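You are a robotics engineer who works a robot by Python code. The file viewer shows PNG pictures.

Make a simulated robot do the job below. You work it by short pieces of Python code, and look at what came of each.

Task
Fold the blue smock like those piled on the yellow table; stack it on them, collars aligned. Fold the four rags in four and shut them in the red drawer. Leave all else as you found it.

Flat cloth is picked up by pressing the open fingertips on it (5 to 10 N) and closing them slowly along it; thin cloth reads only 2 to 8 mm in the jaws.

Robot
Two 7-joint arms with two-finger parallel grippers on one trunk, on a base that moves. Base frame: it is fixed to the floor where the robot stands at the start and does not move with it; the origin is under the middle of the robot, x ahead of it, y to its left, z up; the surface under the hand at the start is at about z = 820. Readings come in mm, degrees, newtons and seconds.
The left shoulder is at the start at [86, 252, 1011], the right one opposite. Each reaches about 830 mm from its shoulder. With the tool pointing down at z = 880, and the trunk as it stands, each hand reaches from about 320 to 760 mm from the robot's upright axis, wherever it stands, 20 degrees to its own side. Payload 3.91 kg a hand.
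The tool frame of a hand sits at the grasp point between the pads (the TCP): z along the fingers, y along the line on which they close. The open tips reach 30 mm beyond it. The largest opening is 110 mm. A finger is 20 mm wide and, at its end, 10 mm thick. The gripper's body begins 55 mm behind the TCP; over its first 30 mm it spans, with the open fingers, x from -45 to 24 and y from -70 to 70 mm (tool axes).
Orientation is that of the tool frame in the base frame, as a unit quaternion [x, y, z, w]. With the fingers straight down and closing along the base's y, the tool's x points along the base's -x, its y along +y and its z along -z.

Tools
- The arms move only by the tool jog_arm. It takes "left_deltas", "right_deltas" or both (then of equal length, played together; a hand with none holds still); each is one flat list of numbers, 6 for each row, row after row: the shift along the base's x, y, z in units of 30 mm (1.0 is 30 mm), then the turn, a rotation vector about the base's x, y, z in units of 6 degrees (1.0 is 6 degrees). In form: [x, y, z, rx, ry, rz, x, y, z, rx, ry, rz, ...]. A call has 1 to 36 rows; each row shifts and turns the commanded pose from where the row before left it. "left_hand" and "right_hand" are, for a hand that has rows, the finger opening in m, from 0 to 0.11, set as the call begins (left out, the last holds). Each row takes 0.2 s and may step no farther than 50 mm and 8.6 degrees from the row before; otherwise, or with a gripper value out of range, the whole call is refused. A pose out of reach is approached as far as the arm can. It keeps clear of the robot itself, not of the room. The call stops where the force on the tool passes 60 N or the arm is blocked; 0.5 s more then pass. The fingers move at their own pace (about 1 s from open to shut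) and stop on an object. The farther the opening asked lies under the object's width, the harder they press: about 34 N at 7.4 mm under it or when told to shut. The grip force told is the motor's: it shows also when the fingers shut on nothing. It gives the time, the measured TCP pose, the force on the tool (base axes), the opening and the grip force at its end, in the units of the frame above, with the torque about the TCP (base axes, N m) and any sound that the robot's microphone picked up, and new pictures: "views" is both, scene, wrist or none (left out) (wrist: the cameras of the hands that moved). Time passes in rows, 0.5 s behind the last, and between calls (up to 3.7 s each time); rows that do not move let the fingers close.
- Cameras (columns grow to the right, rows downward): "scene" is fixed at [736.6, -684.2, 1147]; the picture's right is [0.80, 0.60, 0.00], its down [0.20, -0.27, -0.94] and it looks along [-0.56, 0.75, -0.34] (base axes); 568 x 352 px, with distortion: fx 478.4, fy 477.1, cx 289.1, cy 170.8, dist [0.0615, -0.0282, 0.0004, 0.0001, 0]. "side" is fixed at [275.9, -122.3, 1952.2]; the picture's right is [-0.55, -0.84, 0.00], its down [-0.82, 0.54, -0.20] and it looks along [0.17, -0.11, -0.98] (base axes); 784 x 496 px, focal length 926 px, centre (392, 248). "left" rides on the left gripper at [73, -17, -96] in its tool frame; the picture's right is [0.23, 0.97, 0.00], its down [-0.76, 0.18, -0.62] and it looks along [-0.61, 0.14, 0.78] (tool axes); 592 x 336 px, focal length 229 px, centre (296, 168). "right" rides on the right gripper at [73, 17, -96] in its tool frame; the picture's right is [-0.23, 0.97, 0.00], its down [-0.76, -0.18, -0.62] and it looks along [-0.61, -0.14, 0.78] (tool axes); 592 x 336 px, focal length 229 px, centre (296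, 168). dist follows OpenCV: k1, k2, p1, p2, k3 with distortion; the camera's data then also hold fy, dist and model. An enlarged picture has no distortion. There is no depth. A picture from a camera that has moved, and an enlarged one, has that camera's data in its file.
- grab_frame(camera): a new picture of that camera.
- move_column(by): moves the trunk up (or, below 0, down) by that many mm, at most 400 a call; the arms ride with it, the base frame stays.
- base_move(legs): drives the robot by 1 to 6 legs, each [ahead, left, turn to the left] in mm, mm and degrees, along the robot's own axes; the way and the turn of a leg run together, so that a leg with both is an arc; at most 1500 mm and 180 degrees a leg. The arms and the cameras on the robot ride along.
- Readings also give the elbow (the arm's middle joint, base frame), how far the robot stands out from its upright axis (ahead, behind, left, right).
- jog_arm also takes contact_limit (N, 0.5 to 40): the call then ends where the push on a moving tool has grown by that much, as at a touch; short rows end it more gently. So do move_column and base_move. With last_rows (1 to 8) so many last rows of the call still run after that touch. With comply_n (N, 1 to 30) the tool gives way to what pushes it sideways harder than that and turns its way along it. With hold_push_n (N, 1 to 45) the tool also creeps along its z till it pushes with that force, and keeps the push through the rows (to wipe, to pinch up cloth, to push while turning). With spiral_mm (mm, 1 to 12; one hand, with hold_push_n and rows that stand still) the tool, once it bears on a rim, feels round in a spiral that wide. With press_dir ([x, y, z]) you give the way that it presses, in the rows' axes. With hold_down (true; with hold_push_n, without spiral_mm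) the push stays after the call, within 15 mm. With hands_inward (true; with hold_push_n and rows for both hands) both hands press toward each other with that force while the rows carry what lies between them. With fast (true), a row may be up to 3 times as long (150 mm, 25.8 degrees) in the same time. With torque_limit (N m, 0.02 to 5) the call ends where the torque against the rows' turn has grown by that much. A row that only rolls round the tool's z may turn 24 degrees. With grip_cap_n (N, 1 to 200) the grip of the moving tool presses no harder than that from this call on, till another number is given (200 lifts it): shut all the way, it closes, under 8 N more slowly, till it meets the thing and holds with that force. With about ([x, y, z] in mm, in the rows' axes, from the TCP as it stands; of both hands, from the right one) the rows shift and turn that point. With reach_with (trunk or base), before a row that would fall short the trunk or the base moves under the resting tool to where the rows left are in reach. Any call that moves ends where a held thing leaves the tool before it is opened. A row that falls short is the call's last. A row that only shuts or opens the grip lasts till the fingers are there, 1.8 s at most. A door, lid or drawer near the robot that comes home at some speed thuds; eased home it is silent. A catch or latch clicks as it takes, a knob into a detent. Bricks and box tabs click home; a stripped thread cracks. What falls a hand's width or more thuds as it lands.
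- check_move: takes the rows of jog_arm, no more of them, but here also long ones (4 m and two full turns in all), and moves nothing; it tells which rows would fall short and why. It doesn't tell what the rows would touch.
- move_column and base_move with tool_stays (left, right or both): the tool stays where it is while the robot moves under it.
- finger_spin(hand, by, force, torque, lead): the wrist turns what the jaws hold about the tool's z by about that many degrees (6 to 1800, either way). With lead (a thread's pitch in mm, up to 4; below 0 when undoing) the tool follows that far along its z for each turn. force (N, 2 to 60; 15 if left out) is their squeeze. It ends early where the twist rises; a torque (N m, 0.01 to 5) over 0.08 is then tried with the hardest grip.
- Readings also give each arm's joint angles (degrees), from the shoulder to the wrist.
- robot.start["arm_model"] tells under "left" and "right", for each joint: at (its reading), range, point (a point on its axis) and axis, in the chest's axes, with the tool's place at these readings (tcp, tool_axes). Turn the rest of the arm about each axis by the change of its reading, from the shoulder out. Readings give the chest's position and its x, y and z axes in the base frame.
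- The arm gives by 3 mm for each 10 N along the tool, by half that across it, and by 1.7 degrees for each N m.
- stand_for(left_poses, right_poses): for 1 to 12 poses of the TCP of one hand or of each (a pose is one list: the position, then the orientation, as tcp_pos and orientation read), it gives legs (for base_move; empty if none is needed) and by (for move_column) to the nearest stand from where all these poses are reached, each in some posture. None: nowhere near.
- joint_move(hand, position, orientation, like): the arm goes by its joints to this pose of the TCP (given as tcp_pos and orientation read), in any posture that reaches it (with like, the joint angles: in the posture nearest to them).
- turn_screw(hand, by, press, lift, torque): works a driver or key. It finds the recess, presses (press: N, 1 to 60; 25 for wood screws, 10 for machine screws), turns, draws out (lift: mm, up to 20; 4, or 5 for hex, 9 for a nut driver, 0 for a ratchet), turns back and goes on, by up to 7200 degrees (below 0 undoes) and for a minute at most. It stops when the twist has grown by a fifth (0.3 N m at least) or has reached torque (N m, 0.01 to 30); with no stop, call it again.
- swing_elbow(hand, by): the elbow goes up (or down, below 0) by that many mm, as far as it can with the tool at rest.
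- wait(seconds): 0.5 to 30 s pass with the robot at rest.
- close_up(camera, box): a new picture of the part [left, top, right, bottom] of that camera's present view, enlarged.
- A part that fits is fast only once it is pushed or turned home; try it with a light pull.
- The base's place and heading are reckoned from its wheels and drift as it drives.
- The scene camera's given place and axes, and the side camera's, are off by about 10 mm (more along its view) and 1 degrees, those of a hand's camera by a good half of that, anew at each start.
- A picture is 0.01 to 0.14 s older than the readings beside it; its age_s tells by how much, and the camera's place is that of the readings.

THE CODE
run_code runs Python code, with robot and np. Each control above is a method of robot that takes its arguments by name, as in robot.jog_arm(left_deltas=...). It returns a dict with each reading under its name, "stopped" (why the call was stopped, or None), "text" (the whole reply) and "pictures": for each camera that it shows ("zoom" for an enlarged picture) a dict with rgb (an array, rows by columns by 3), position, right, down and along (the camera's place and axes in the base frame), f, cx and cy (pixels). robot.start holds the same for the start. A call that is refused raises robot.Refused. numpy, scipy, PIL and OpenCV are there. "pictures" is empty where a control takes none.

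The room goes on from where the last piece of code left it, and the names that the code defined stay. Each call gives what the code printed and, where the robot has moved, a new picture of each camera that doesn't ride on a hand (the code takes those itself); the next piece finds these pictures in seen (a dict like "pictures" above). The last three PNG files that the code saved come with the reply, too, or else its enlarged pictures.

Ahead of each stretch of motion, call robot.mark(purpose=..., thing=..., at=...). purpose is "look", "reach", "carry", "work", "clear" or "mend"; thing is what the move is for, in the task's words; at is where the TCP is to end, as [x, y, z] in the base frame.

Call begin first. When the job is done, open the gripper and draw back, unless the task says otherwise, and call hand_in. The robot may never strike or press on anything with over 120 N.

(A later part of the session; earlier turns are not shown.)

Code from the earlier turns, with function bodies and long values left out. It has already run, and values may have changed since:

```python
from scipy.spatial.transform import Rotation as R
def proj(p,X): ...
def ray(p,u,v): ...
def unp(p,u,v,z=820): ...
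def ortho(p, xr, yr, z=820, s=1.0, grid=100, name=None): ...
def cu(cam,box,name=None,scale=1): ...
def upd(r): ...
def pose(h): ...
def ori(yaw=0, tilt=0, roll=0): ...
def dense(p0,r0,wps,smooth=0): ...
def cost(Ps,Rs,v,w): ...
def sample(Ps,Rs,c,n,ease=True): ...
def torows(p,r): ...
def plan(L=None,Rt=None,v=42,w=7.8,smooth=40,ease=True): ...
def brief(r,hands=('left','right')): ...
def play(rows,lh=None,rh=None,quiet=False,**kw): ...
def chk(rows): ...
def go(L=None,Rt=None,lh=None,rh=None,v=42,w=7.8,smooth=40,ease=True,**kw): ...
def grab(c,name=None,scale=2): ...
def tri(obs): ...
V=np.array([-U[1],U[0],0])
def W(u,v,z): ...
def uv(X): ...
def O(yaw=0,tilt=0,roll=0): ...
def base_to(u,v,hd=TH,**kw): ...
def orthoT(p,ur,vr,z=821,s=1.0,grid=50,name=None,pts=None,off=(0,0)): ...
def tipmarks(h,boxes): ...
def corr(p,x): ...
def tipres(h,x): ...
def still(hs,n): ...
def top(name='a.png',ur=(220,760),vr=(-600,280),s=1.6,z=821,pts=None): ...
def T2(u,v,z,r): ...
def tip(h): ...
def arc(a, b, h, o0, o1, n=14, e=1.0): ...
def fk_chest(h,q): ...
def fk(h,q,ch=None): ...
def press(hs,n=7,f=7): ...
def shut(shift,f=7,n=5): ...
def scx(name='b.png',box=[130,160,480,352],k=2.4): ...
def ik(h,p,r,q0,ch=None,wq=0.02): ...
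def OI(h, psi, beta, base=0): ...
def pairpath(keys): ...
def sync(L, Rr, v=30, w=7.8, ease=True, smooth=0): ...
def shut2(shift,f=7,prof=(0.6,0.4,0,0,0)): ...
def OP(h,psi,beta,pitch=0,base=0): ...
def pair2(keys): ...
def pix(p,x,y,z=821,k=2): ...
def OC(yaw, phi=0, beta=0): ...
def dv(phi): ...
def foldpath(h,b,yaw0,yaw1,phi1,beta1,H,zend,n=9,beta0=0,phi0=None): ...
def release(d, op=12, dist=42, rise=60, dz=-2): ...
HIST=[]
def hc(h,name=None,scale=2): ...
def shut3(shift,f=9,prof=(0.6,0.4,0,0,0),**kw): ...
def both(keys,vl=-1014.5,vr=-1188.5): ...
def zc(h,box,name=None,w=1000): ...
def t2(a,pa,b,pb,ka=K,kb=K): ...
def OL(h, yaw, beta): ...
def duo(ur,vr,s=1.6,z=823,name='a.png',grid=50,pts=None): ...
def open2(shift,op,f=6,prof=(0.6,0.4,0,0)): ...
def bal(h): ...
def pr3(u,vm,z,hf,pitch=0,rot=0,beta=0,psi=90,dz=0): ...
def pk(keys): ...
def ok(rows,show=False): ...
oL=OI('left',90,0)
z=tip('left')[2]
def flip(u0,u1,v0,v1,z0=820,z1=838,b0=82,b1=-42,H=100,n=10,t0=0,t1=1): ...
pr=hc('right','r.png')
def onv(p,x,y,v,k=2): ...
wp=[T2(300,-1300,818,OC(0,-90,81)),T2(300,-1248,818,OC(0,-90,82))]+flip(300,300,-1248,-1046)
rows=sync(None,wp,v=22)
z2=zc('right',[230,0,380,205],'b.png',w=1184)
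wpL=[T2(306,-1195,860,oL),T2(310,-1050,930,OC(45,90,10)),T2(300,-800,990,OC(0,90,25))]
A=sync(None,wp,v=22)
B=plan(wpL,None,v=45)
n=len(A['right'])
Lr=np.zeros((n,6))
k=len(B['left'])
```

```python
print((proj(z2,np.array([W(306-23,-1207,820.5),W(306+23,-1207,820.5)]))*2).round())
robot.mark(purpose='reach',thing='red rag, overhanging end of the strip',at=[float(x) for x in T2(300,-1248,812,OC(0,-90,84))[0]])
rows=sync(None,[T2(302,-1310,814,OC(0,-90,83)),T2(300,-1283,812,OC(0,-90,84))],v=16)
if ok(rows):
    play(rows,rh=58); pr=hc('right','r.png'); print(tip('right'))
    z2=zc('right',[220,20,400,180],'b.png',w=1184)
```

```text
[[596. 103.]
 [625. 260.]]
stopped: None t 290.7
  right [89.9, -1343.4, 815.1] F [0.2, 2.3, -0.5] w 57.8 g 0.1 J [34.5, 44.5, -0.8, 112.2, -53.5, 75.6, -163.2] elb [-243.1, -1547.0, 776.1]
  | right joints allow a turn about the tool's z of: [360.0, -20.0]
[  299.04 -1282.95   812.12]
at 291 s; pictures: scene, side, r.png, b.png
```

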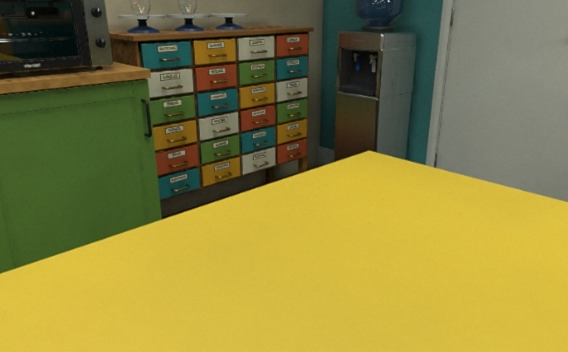

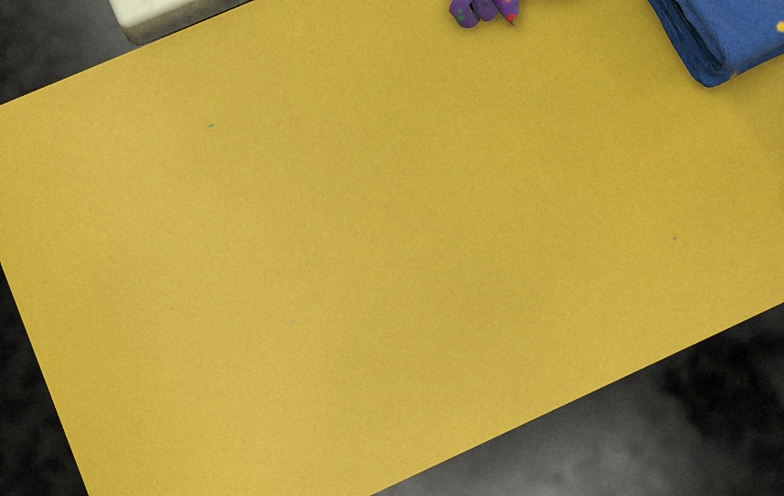

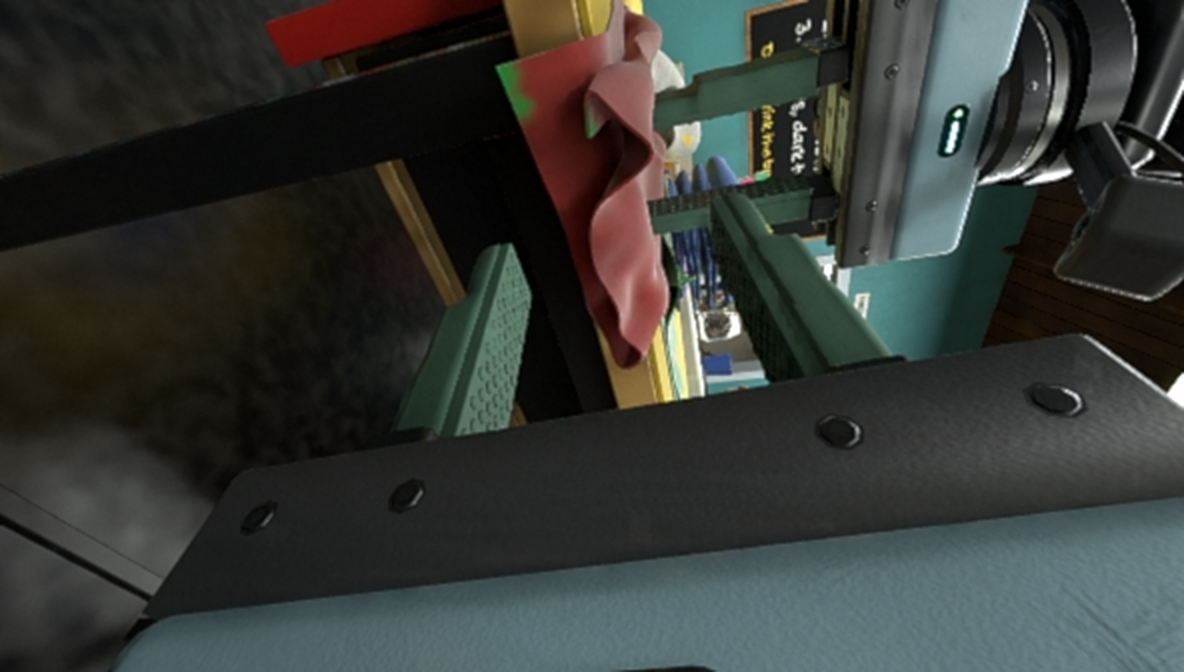

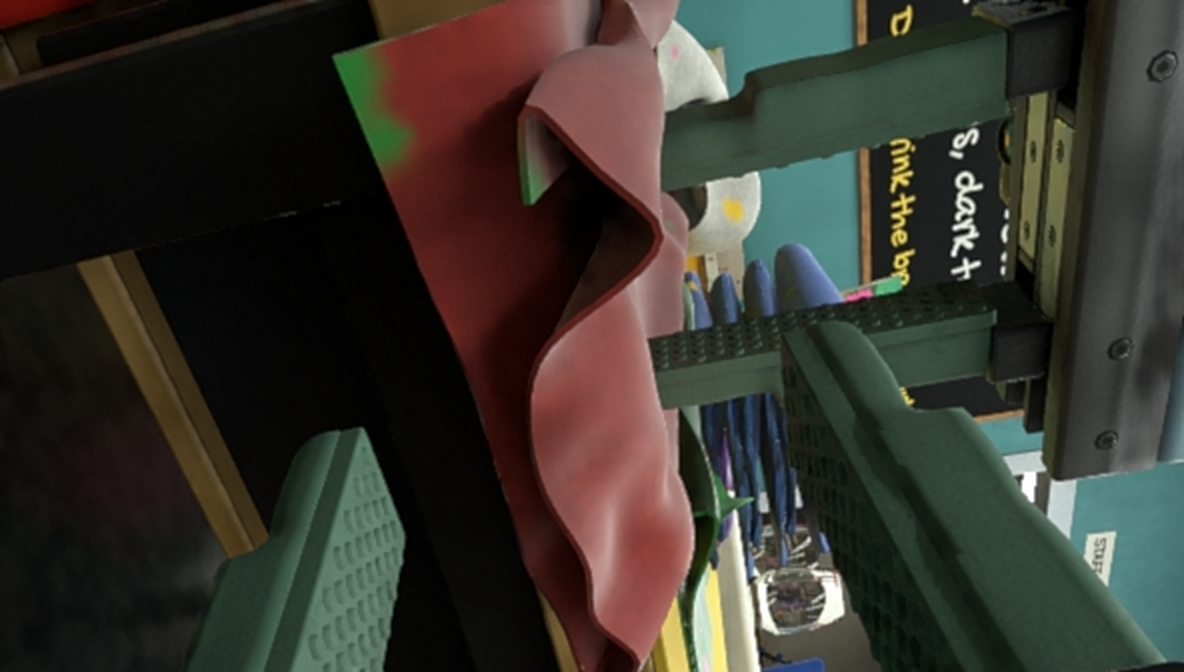

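```python
pprev=[p for h,s,p in HIST if h=='right'][-2]
print('corner',t2(pprev,(483,11),pr,(497,65),2,2),'foldend',t2(pprev,(592,276),pr,(627,368),2,2))
r=play(sync(None,[T2(300,-1249,812,OC(0,-90,84))],v=12),contact_limit=6)
r=play(still(['right'],5),rh=0)
print(tip('right')); pr=hc('right','r.png'); pl=hc('left','l.png')
```

```text
corner (array([  248.2, -1261.6,   787.5]), 1.2) foldend (array([  358.9, -1272.8,   803.7]), 0.7)
stopped: None t 292.5
  right [96.0, -1309.8, 815.0] F [0.1, 2.2, -0.5] w 57.8 g 0.1 J [36.5, 42.3, -4.9, 115.1, -57.5, 71.7, -160.4] elb [-232.0, -1538.0, 767.0]
  | right joints allow a turn about the tool's z of: [360.0, -20.0]
stopped: None t 294.0
  right [96.8, -1310.3, 815.7] F [-0.2, 0.5, 3.1] w 2.8 g 34.0 J [37.1, 42.1, -5.1, 114.6, -57.1, 72.3, -160.7] elb [-230.1, -1537.0, 765.9]
  | right joints allow a turn about the tool's z of: [360.0, -20.0]
[  300.38 -1249.17   812.81]
at 294 s; pictures: scene, side, r.png, l.png
```

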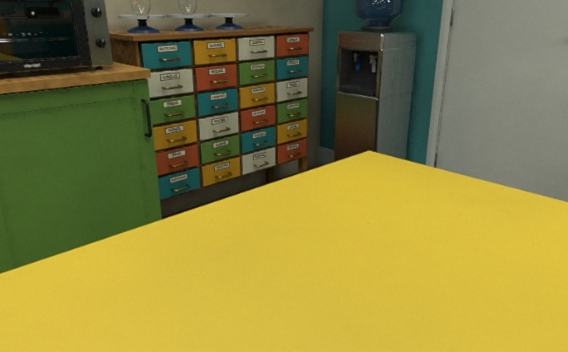

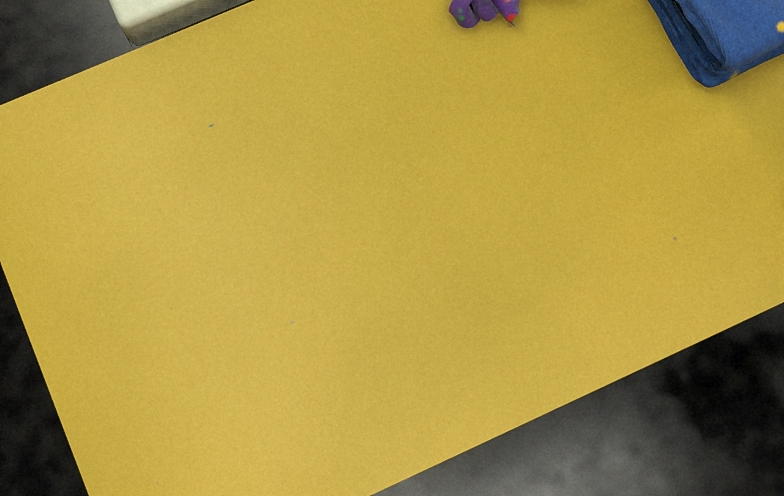

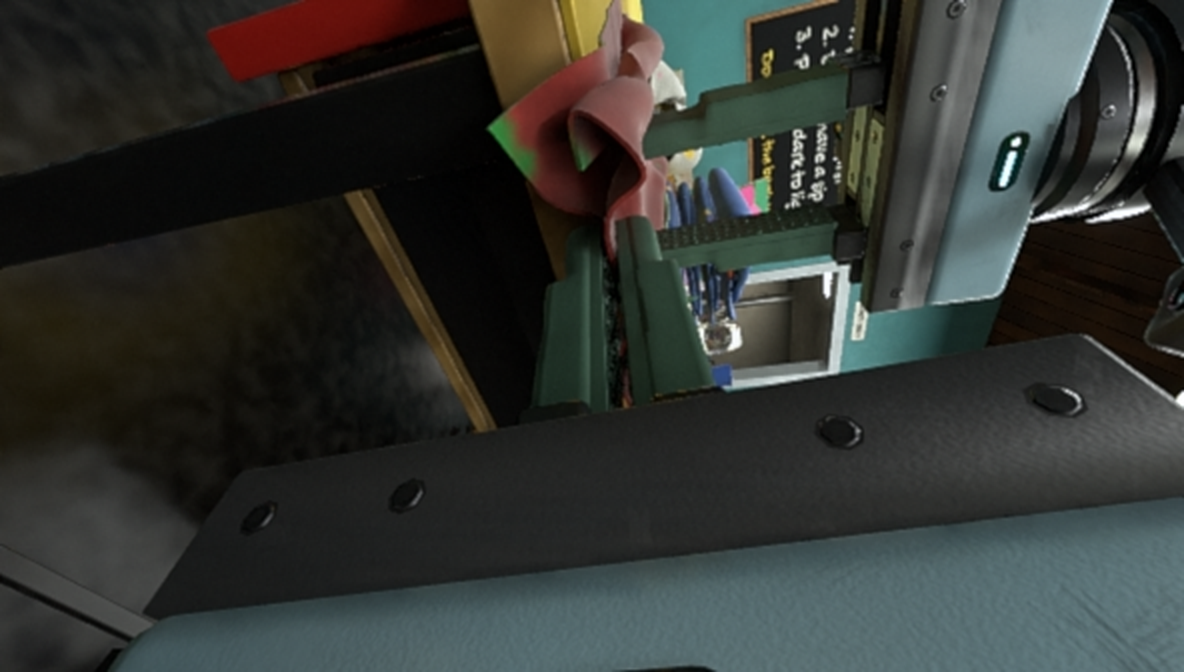

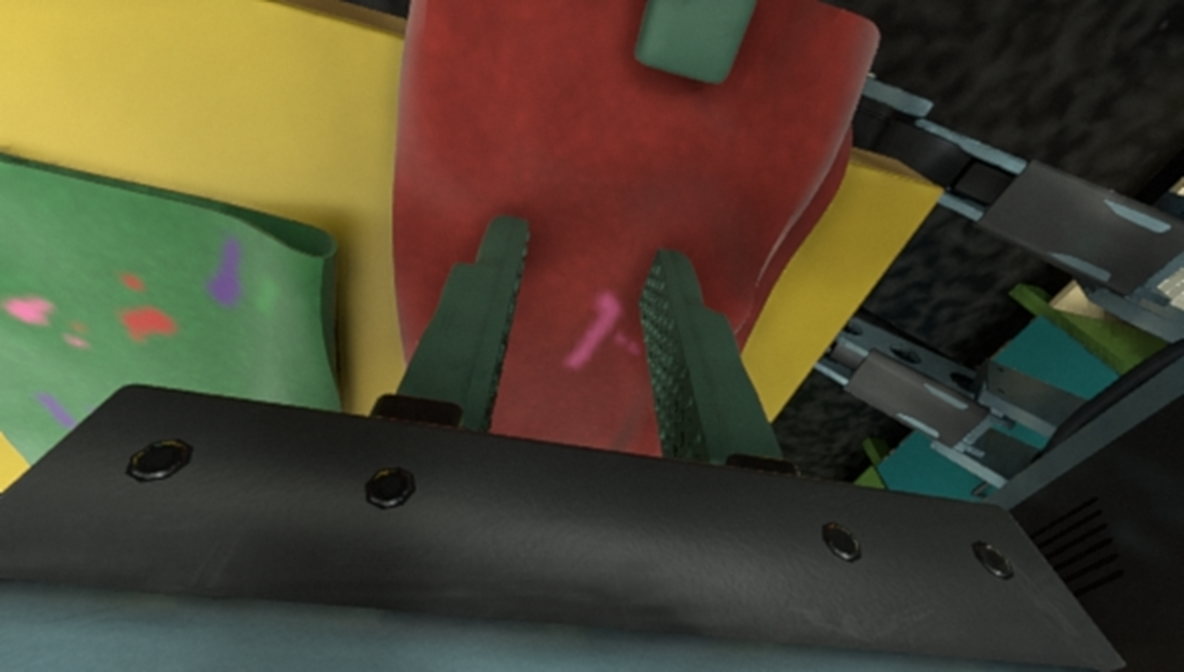

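```python
wpL=[T2(306,-1195,862,oL),T2(310,-1060,935,OC(50,90,8)),T2(310,-810,975,OC(0,90,25))]
B=plan(wpL,None,v=48,w=8.4)
wp=[T2(300,-1250,826,OC(0,-90,82))]+flip(300,300,-1249,-1040,z0=822,z1=838,b0=82,b1=-32,H=98,n=9,t1=0.78)
A=sync(None,wp,v=22,w=7)
d=5; n=max(len(A['right'])+d,len(B['left'])); Lr=np.zeros((n,6)); Rr=np.zeros((n,6)); Lr[:len(B['left'])]=B['left']; Rr[d:d+len(A['right'])]=A['right']
rows={'left':Lr,'right':Rr}; print(n)
if ok(rows):
    robot.mark(purpose='work',thing='fold the red rag a second time',at=[float(x) for x in T2(300,-1040,838,OC(0,-90,-32))[0]])
    play(rows); pl=hc('left','l.png'); pr=hc('right','r.png'); duo((190,440),(-1280,-940),s=1.9,z=822,pts=[tip('right')]); print(tip('right'))
```

```text
21
stopped: None t 298.7
  left [181.3, -835.8, 999.3] F [0.2, 0.0, -0.2] w 36.2 g 0.1 J [129.5, 70.7, -65.5, 116.8, -58.7, 95.0, -126.1] elb [26.9, -535.2, 1036.0]
  right [130.2, -1094.0, 927.3] F [0.4, 0.0, -0.2] w 2.6 g 34.0 J [136.4, 6.5, -83.6, 101.6, -77.1, 102.7, -83.6] elb [88.0, -1373.1, 1082.0]
  | left joints allow a turn about the tool's z of: [50.0, -300.0] | right joints allow a turn about the tool's z of: [270.0, -90.0]
[  299.98 -1064.11   897.56]
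at 299 s; pictures: scene, side, l.png, r.png, a.png
```

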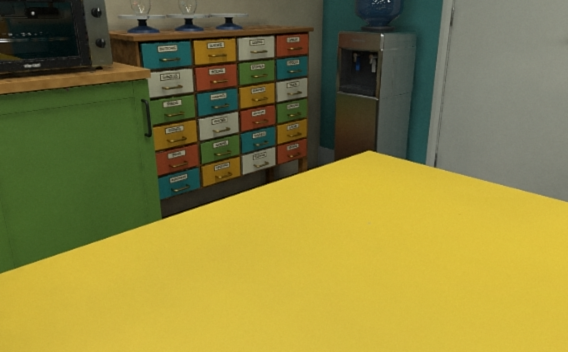

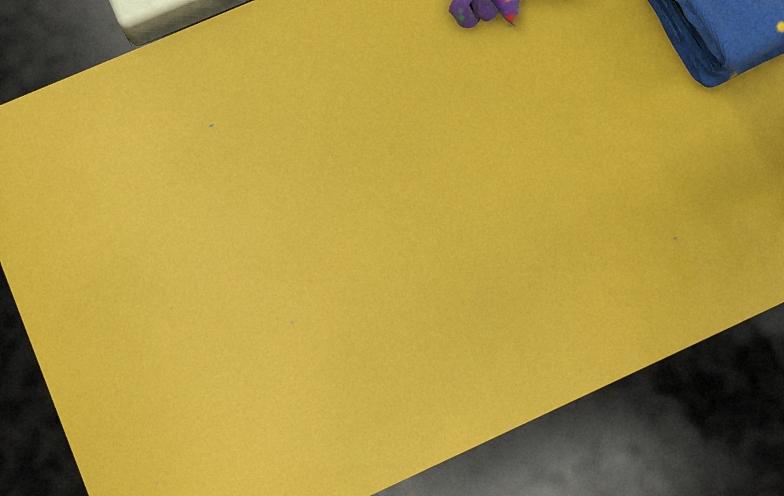

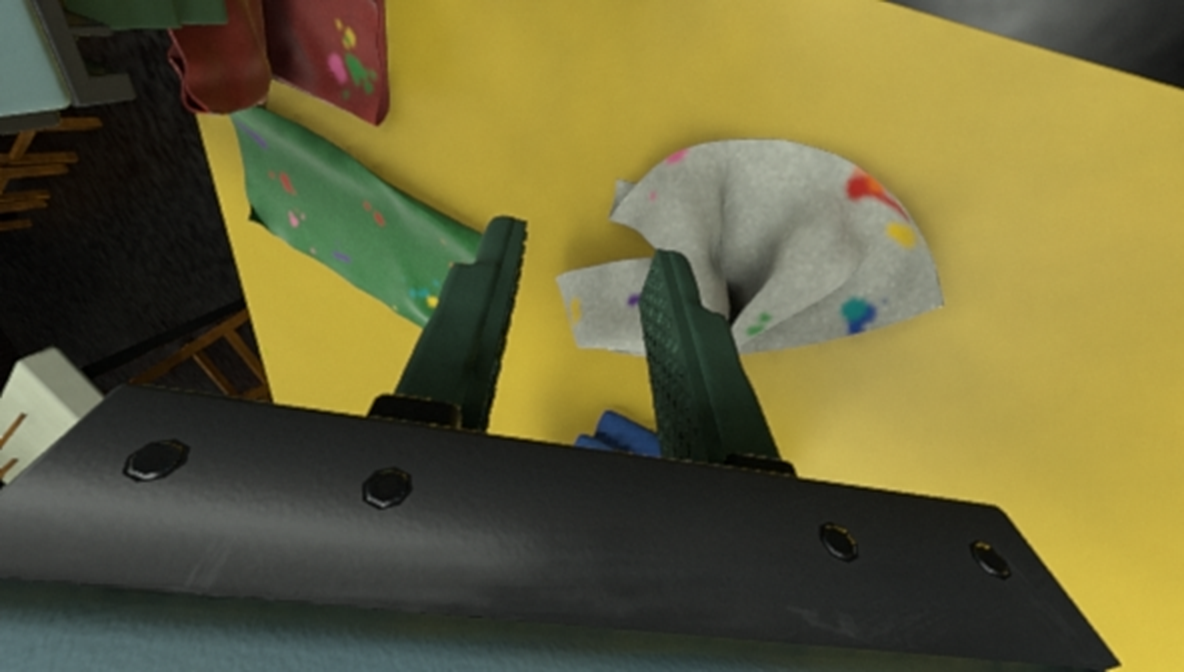

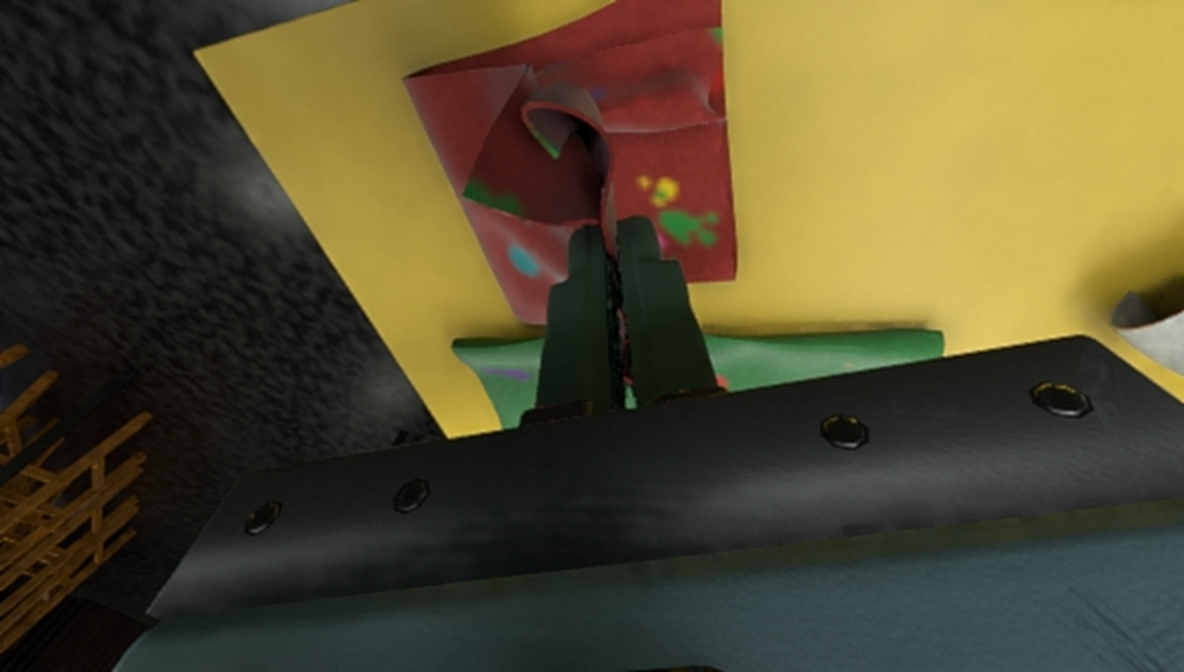

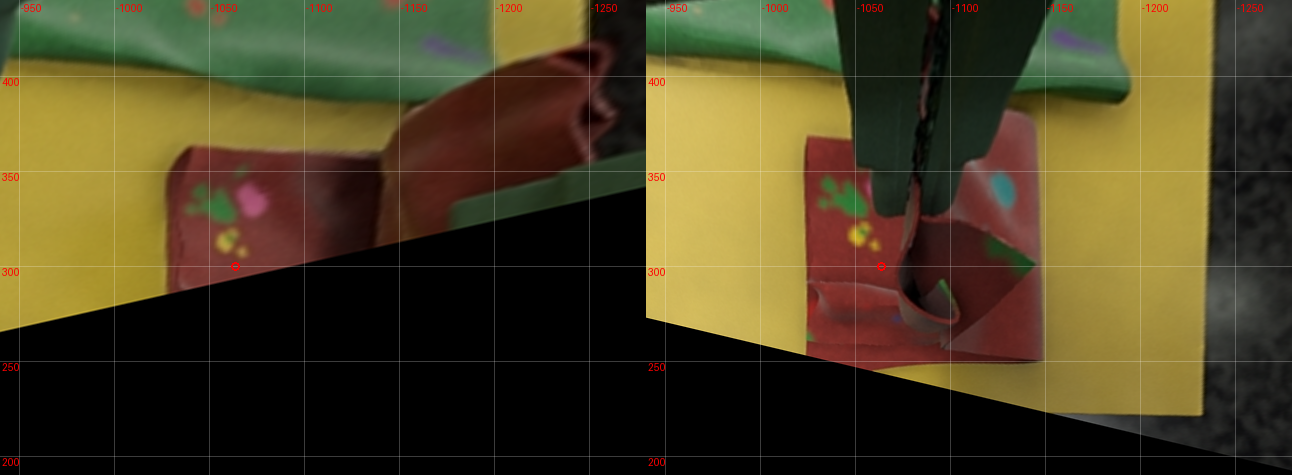

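```python
for b1,pt in((-45,-12),(-40,-10),(-36,-8),(-32,0)):
    rot=lambda b,p: R.from_rotvec(-np.radians(p)*V)*OC(0,-90,b)
    wp=[T2(300,-1047,876,rot(b1*0.55,pt*.5)),T2(300,-1040,852,rot(b1*0.85,pt*.85)),T2(300,-1043,836,rot(b1,pt))]
    rows=sync(None,wp,v=14,w=6)
    if ok(rows): print(b1,pt); break
play(rows); pl=hc('left','l.png'); pr=hc('right','r.png'); duo((190,440),(-1280,-940),s=1.9,z=826,pts=[tip('right')]); print(tip('right'))
```

```text
right hand would fall short: row 5, 6, 7, 8 (row 5: the arm would meet the robot's body; short by 6.0 mm and 3.0 degrees; no clear posture reaches the last pose from here; it does with the base 71.0 mm ahead and 71.0 to the left; it does with the tool turned by [20.0, 12.0, -19.0] degrees about the base axes; with reach_with the robot looks for a place from which the rows are in reach)
right hand would fall short: row 5, 6, 7 (row 5: the arm would meet the robot's body; short by 7.0 mm and 3.0 degrees; no clear posture reaches the last pose from here; it does with the base 71.0 mm ahead and 71.0 to the left; it does with the tool turned by [15.0, -2.0, -3.0] degrees about the base axes; with reach_with the robot looks for a place from which the rows are in reach)
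right hand would fall short: row 6, 7 (row 6: the arm would meet the robot's body; short by 12.0 mm and 4.0 degrees; the last pose is in reach with the trunk moved by 100.0 mm; with reach_with the robot looks for a place from which the rows are in reach)
right hand would fall short: row 7 (row 7: the arm would meet the robot's body; short by 4.0 mm and 1.0 degrees; the last pose is in reach with the trunk moved by 50.0 mm; with reach_with the robot looks for a place from which the rows are in reach)
stopped: None t 300.4
  right [135.9, -1061.0, 865.2] F [-0.4, -0.1, -0.3] w 2.6 g 34.2 J [134.2, -11.8, -96.7, 83.2, -77.7, 113.2, -86.0] elb [93.9, -1267.1, 1062.9]
  | right hand out of reach, approached as far as the arm can: row 7 (row 7: the arm would meet the robot's body; short by 4.0 mm and 1.0 degrees) | right joints allow a turn about the tool's z of: [0.0, -80.0]
[  300.12 -1041.95   839.38]
at 300 s; pictures: scene, side, l.png, r.png, a.png
```

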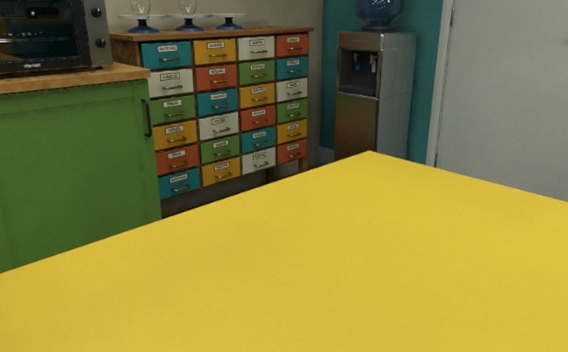

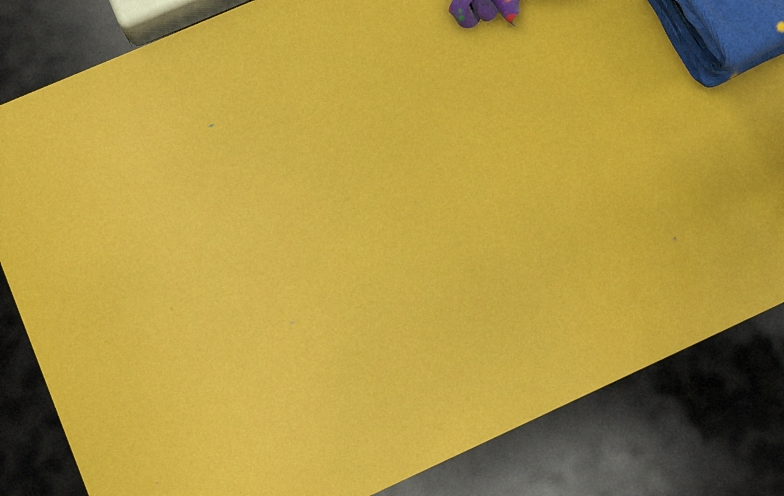

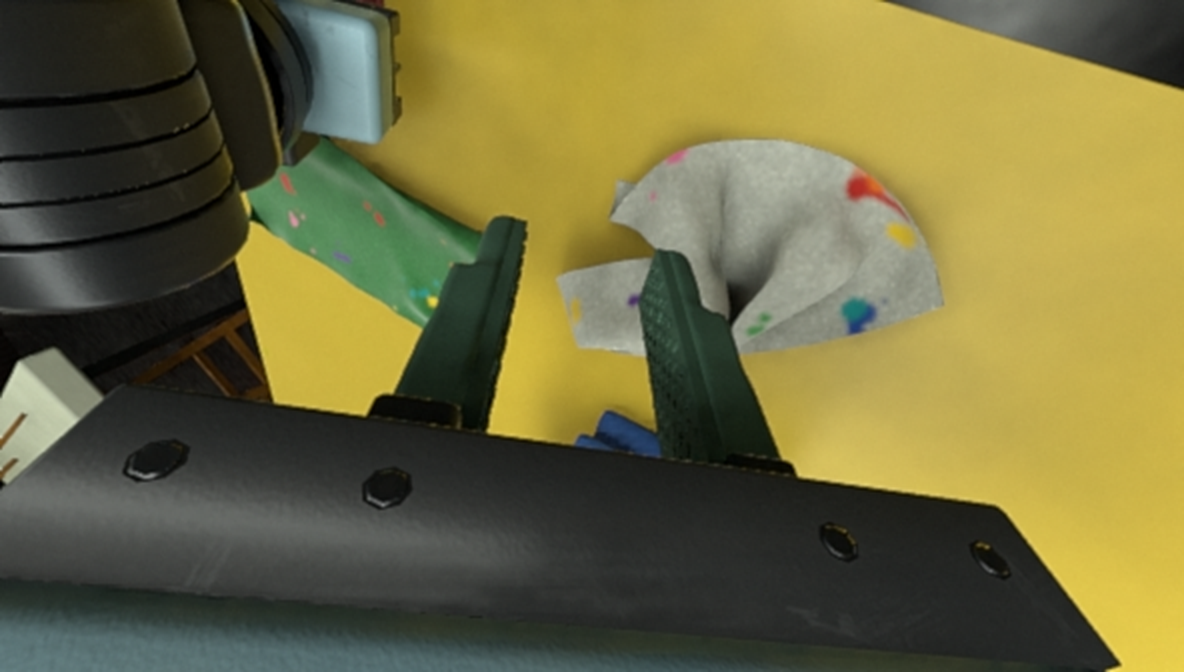

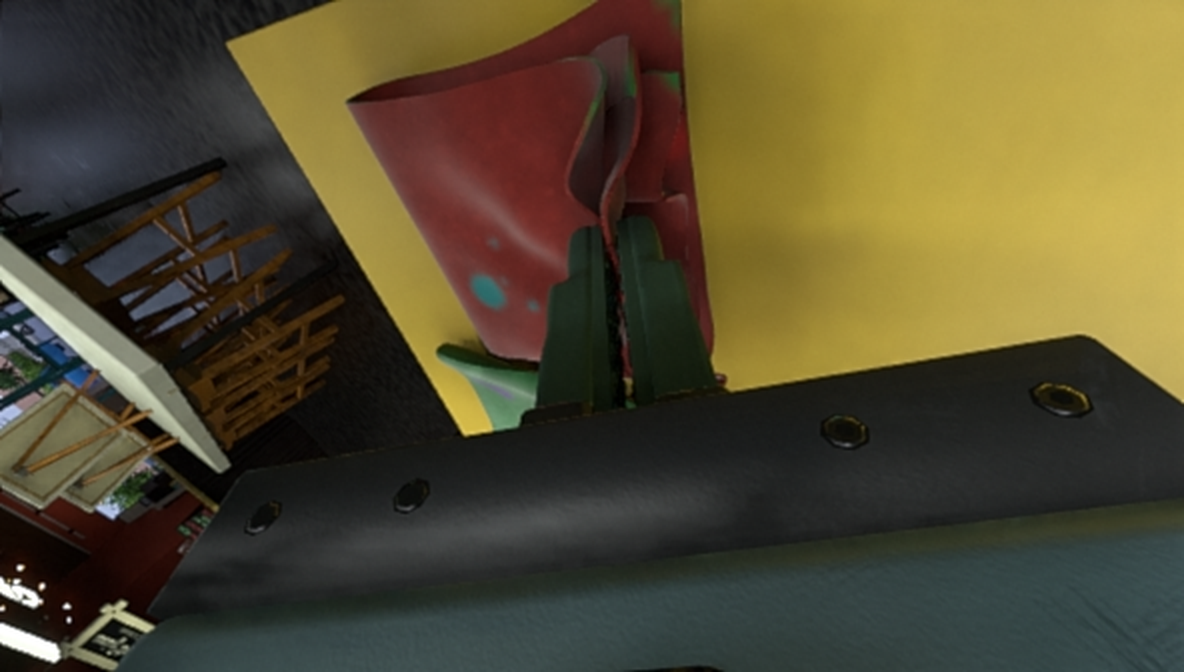

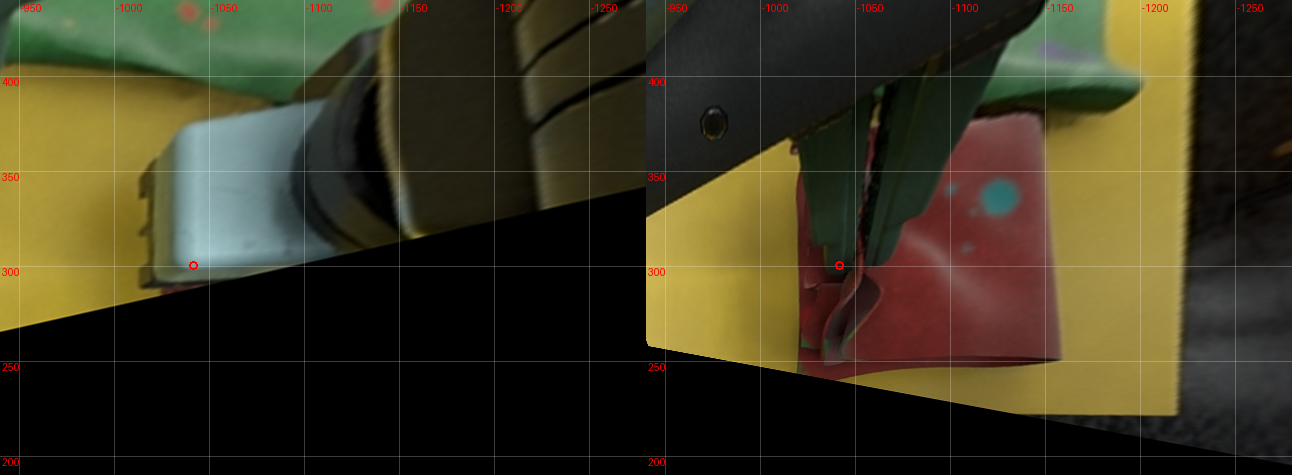

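```python
rows=sync(None,[T2(300,-1041,839,OC(0,-90,-29)),T2(300,-1022,838,OC(0,-90,-20)),T2(300,-1002,840,OC(0,-90,-12))],v=8,w=4)
if ok(rows):
    robot.mark(purpose='clear',thing='let go of the folded red rag',at=[float(x) for x in T2(330,-1230,950,OC(0,-90,25))[0]])
    play(rows,rh=14)
    rows=plan([T2(400,-930,960,OC(40,90,15))],[T2(300,-1005,885,OC(0,-90,-5)),T2(310,-1130,950,OC(0,-90,10)),T2(320,-1230,950,OC(0,-90,25))],v=34)
    if ok(rows): play(rows,rh=58)
    pl=hc('left','l.png'); pr=hc('right','r.png'); duo((190,560),(-1280,-900),s=1.7,z=824)
```

```text
stopped: None t 302.0
  right [140.0, -1030.2, 870.6] F [0.2, 0.0, -0.4] w 13.6 g 0.0 J [138.4, -7.1, -95.6, 88.7, -75.5, 95.3, -85.9] elb [92.2, -1293.1, 1086.0]
  | right joints allow a turn about the tool's z of: [180.0, -80.0]
stopped: None t 304.5
  left [250.8, -973.3, 988.7] F [-0.1, -0.2, 0.1] w 36.2 g 0.1 J [135.3, 41.6, -77.0, 100.7, -70.9, 94.5, -76.4] elb [136.2, -660.2, 1072.1]
  right [122.5, -1277.5, 976.2] F [0.8, 0.7, -0.2] w 58.0 g 0.1 J [131.5, 53.9, -72.9, 120.2, -66.0, 83.6, -109.8] elb [-60.0, -1596.1, 1050.0]
  | left joints allow a turn about the tool's z of: [100.0, -260.0] | right joints allow a turn about the tool's z of: [290.0, -60.0]
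at 304 s; pictures: scene, side, l.png, r.png, a.png
```

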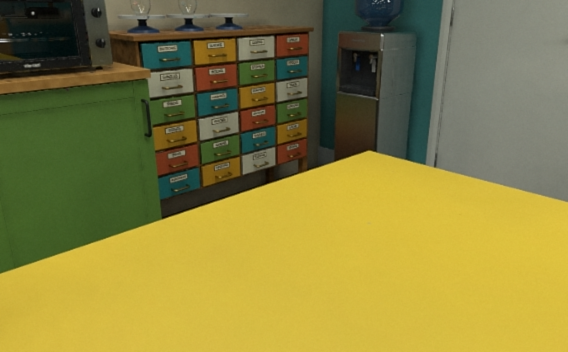

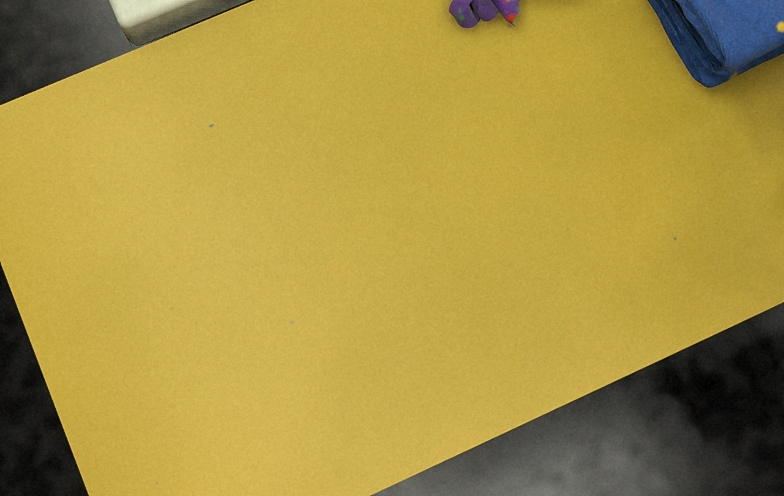

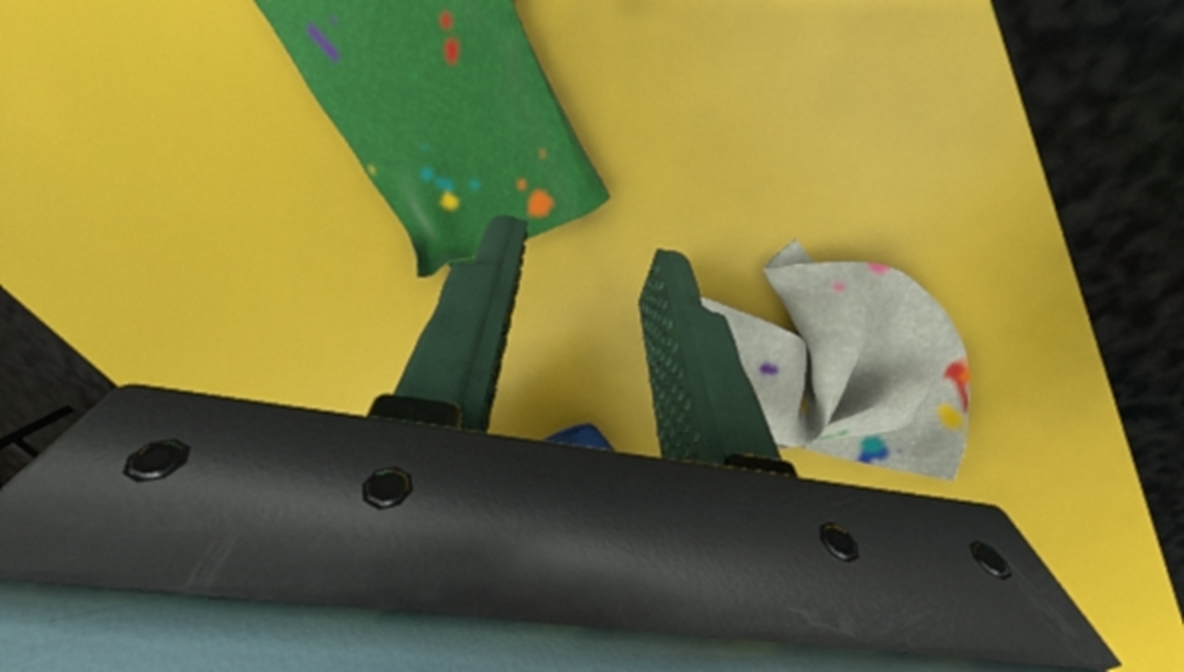

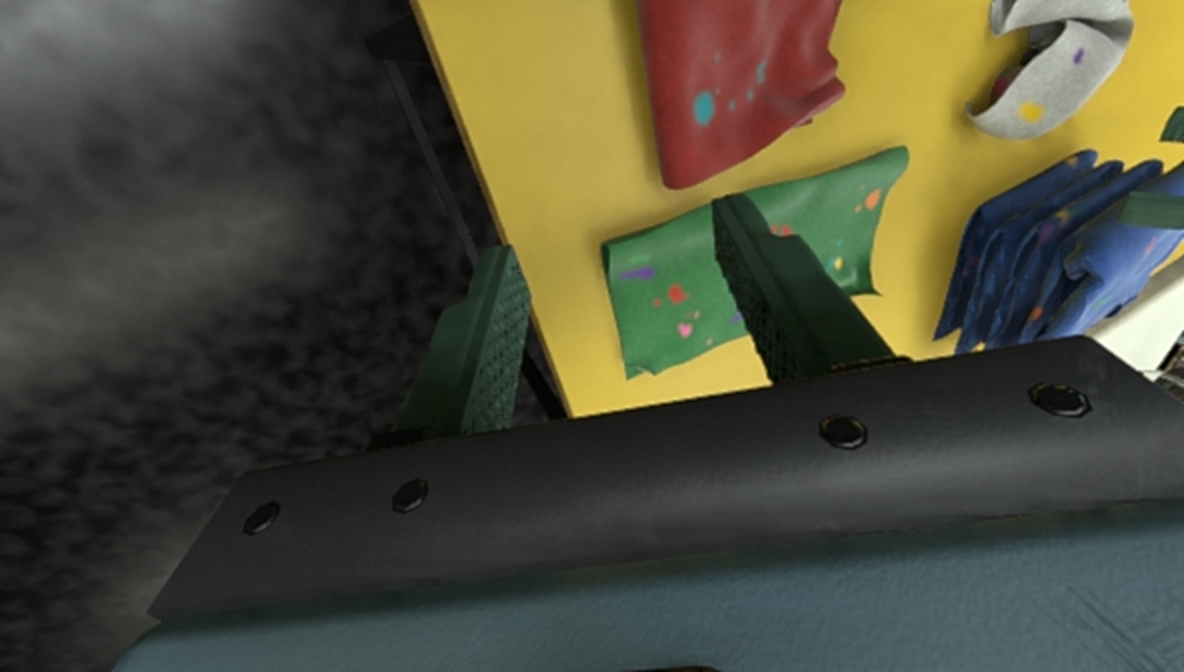

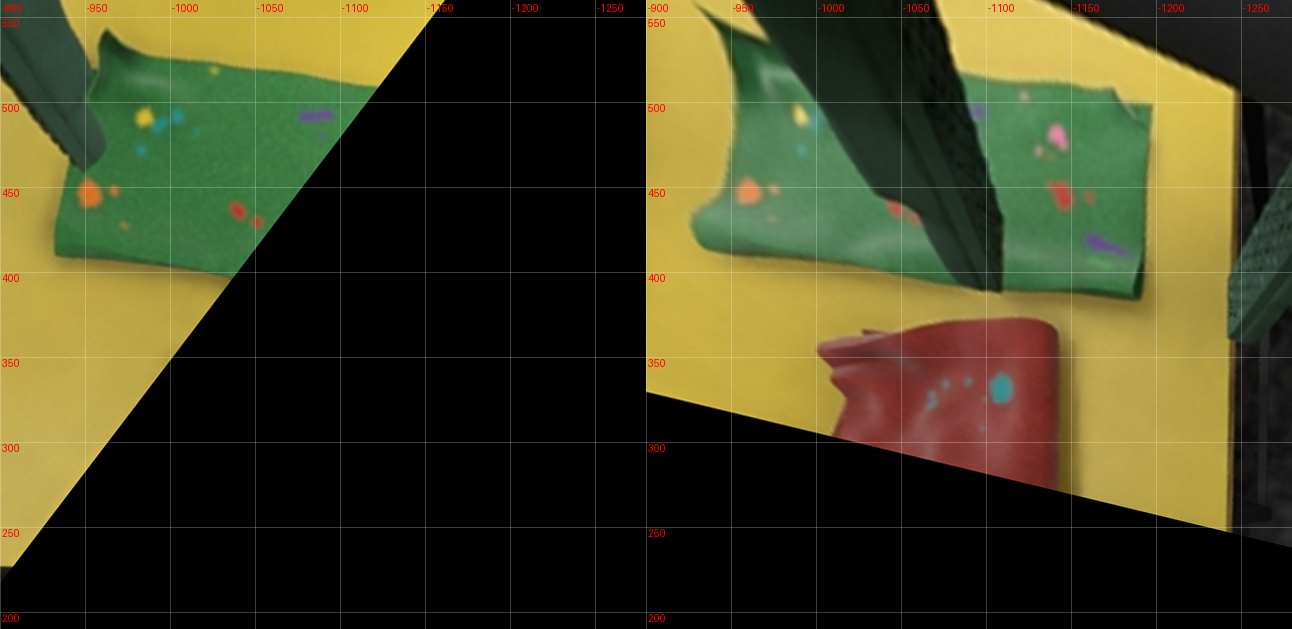

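```python
o0=OI('left',84,0); o1=OI('left',90.5,0)
robot.mark(purpose='reach',thing='green rag, to slide its end over the table\'s edge',at=[float(x) for x in T2(448,-1115,823,o0)[0]])
rows=plan([T2(440,-1085,900,OC(75,90,3)),T2(448,-1115,860,o0),T2(448,-1115,825,o0)],[T2(400,-1330,900,OC(0,-90,55)),T2(448,-1340,820,OC(0,-90,82))],v=30,w=8)
if ok(rows):
    play(rows,lh=50,rh=58)
    press(['left'],6,6); z=tip('left')[2]
    robot.mark(purpose='work',thing='slide the green strip\'s end over the table\'s edge',at=[float(x) for x in T2(453,-1195,822,o1)[0]])
    play(sync([T2(453,-1195,z,o1)],None,v=14),hold_push_n=6)
    pl=hc('left','l.png'); pr=hc('right','r.png'); z2=zc('right',[220,0,400,200],'b.png',w=1184)
```

```text
stopped: None t 307.1
  left [268.0, -1172.1, 854.1] F [0.0, 0.1, 0.0] w 50.3 g 0.0 J [131.2, 3.0, -93.9, 71.7, -83.0, 88.9, -27.5] elb [172.1, -880.0, 1048.1]
  right [227.9, -1423.1, 823.7] F [0.2, 2.4, -0.5] w 58.0 g 0.0 J [70.8, 45.2, -24.7, 73.8, -48.2, 86.1, -172.4] elb [-107.0, -1562.9, 833.1]
  | left joints allow a turn about the tool's z of: [140.0, -200.0] | right joints allow a turn about the tool's z of: [360.0, 0.0]
stopped: None t 308.4
  left [267.7, -1172.3, 849.8] F [0.1, 0.4, 6.2] w 50.3 g 0.2 J [130.8, 3.0, -94.1, 71.8, -83.4, 88.4, -27.5] elb [172.2, -879.9, 1046.1]
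  | left joints allow a turn about the tool's z of: [140.0, -200.0]
stopped: None t 310.4
  left [261.2, -1249.8, 849.9] F [1.4, 0.8, 6.3] w 50.2 g 0.1 J [130.0, -12.4, -93.7, 51.9, -83.3, 89.3, -25.3] elb [144.0, -965.0, 1040.0]
  | left joints allow a turn about the tool's z of: [140.0, -120.0]
at 310 s; pictures: scene, side, l.png, r.png, b.png
```

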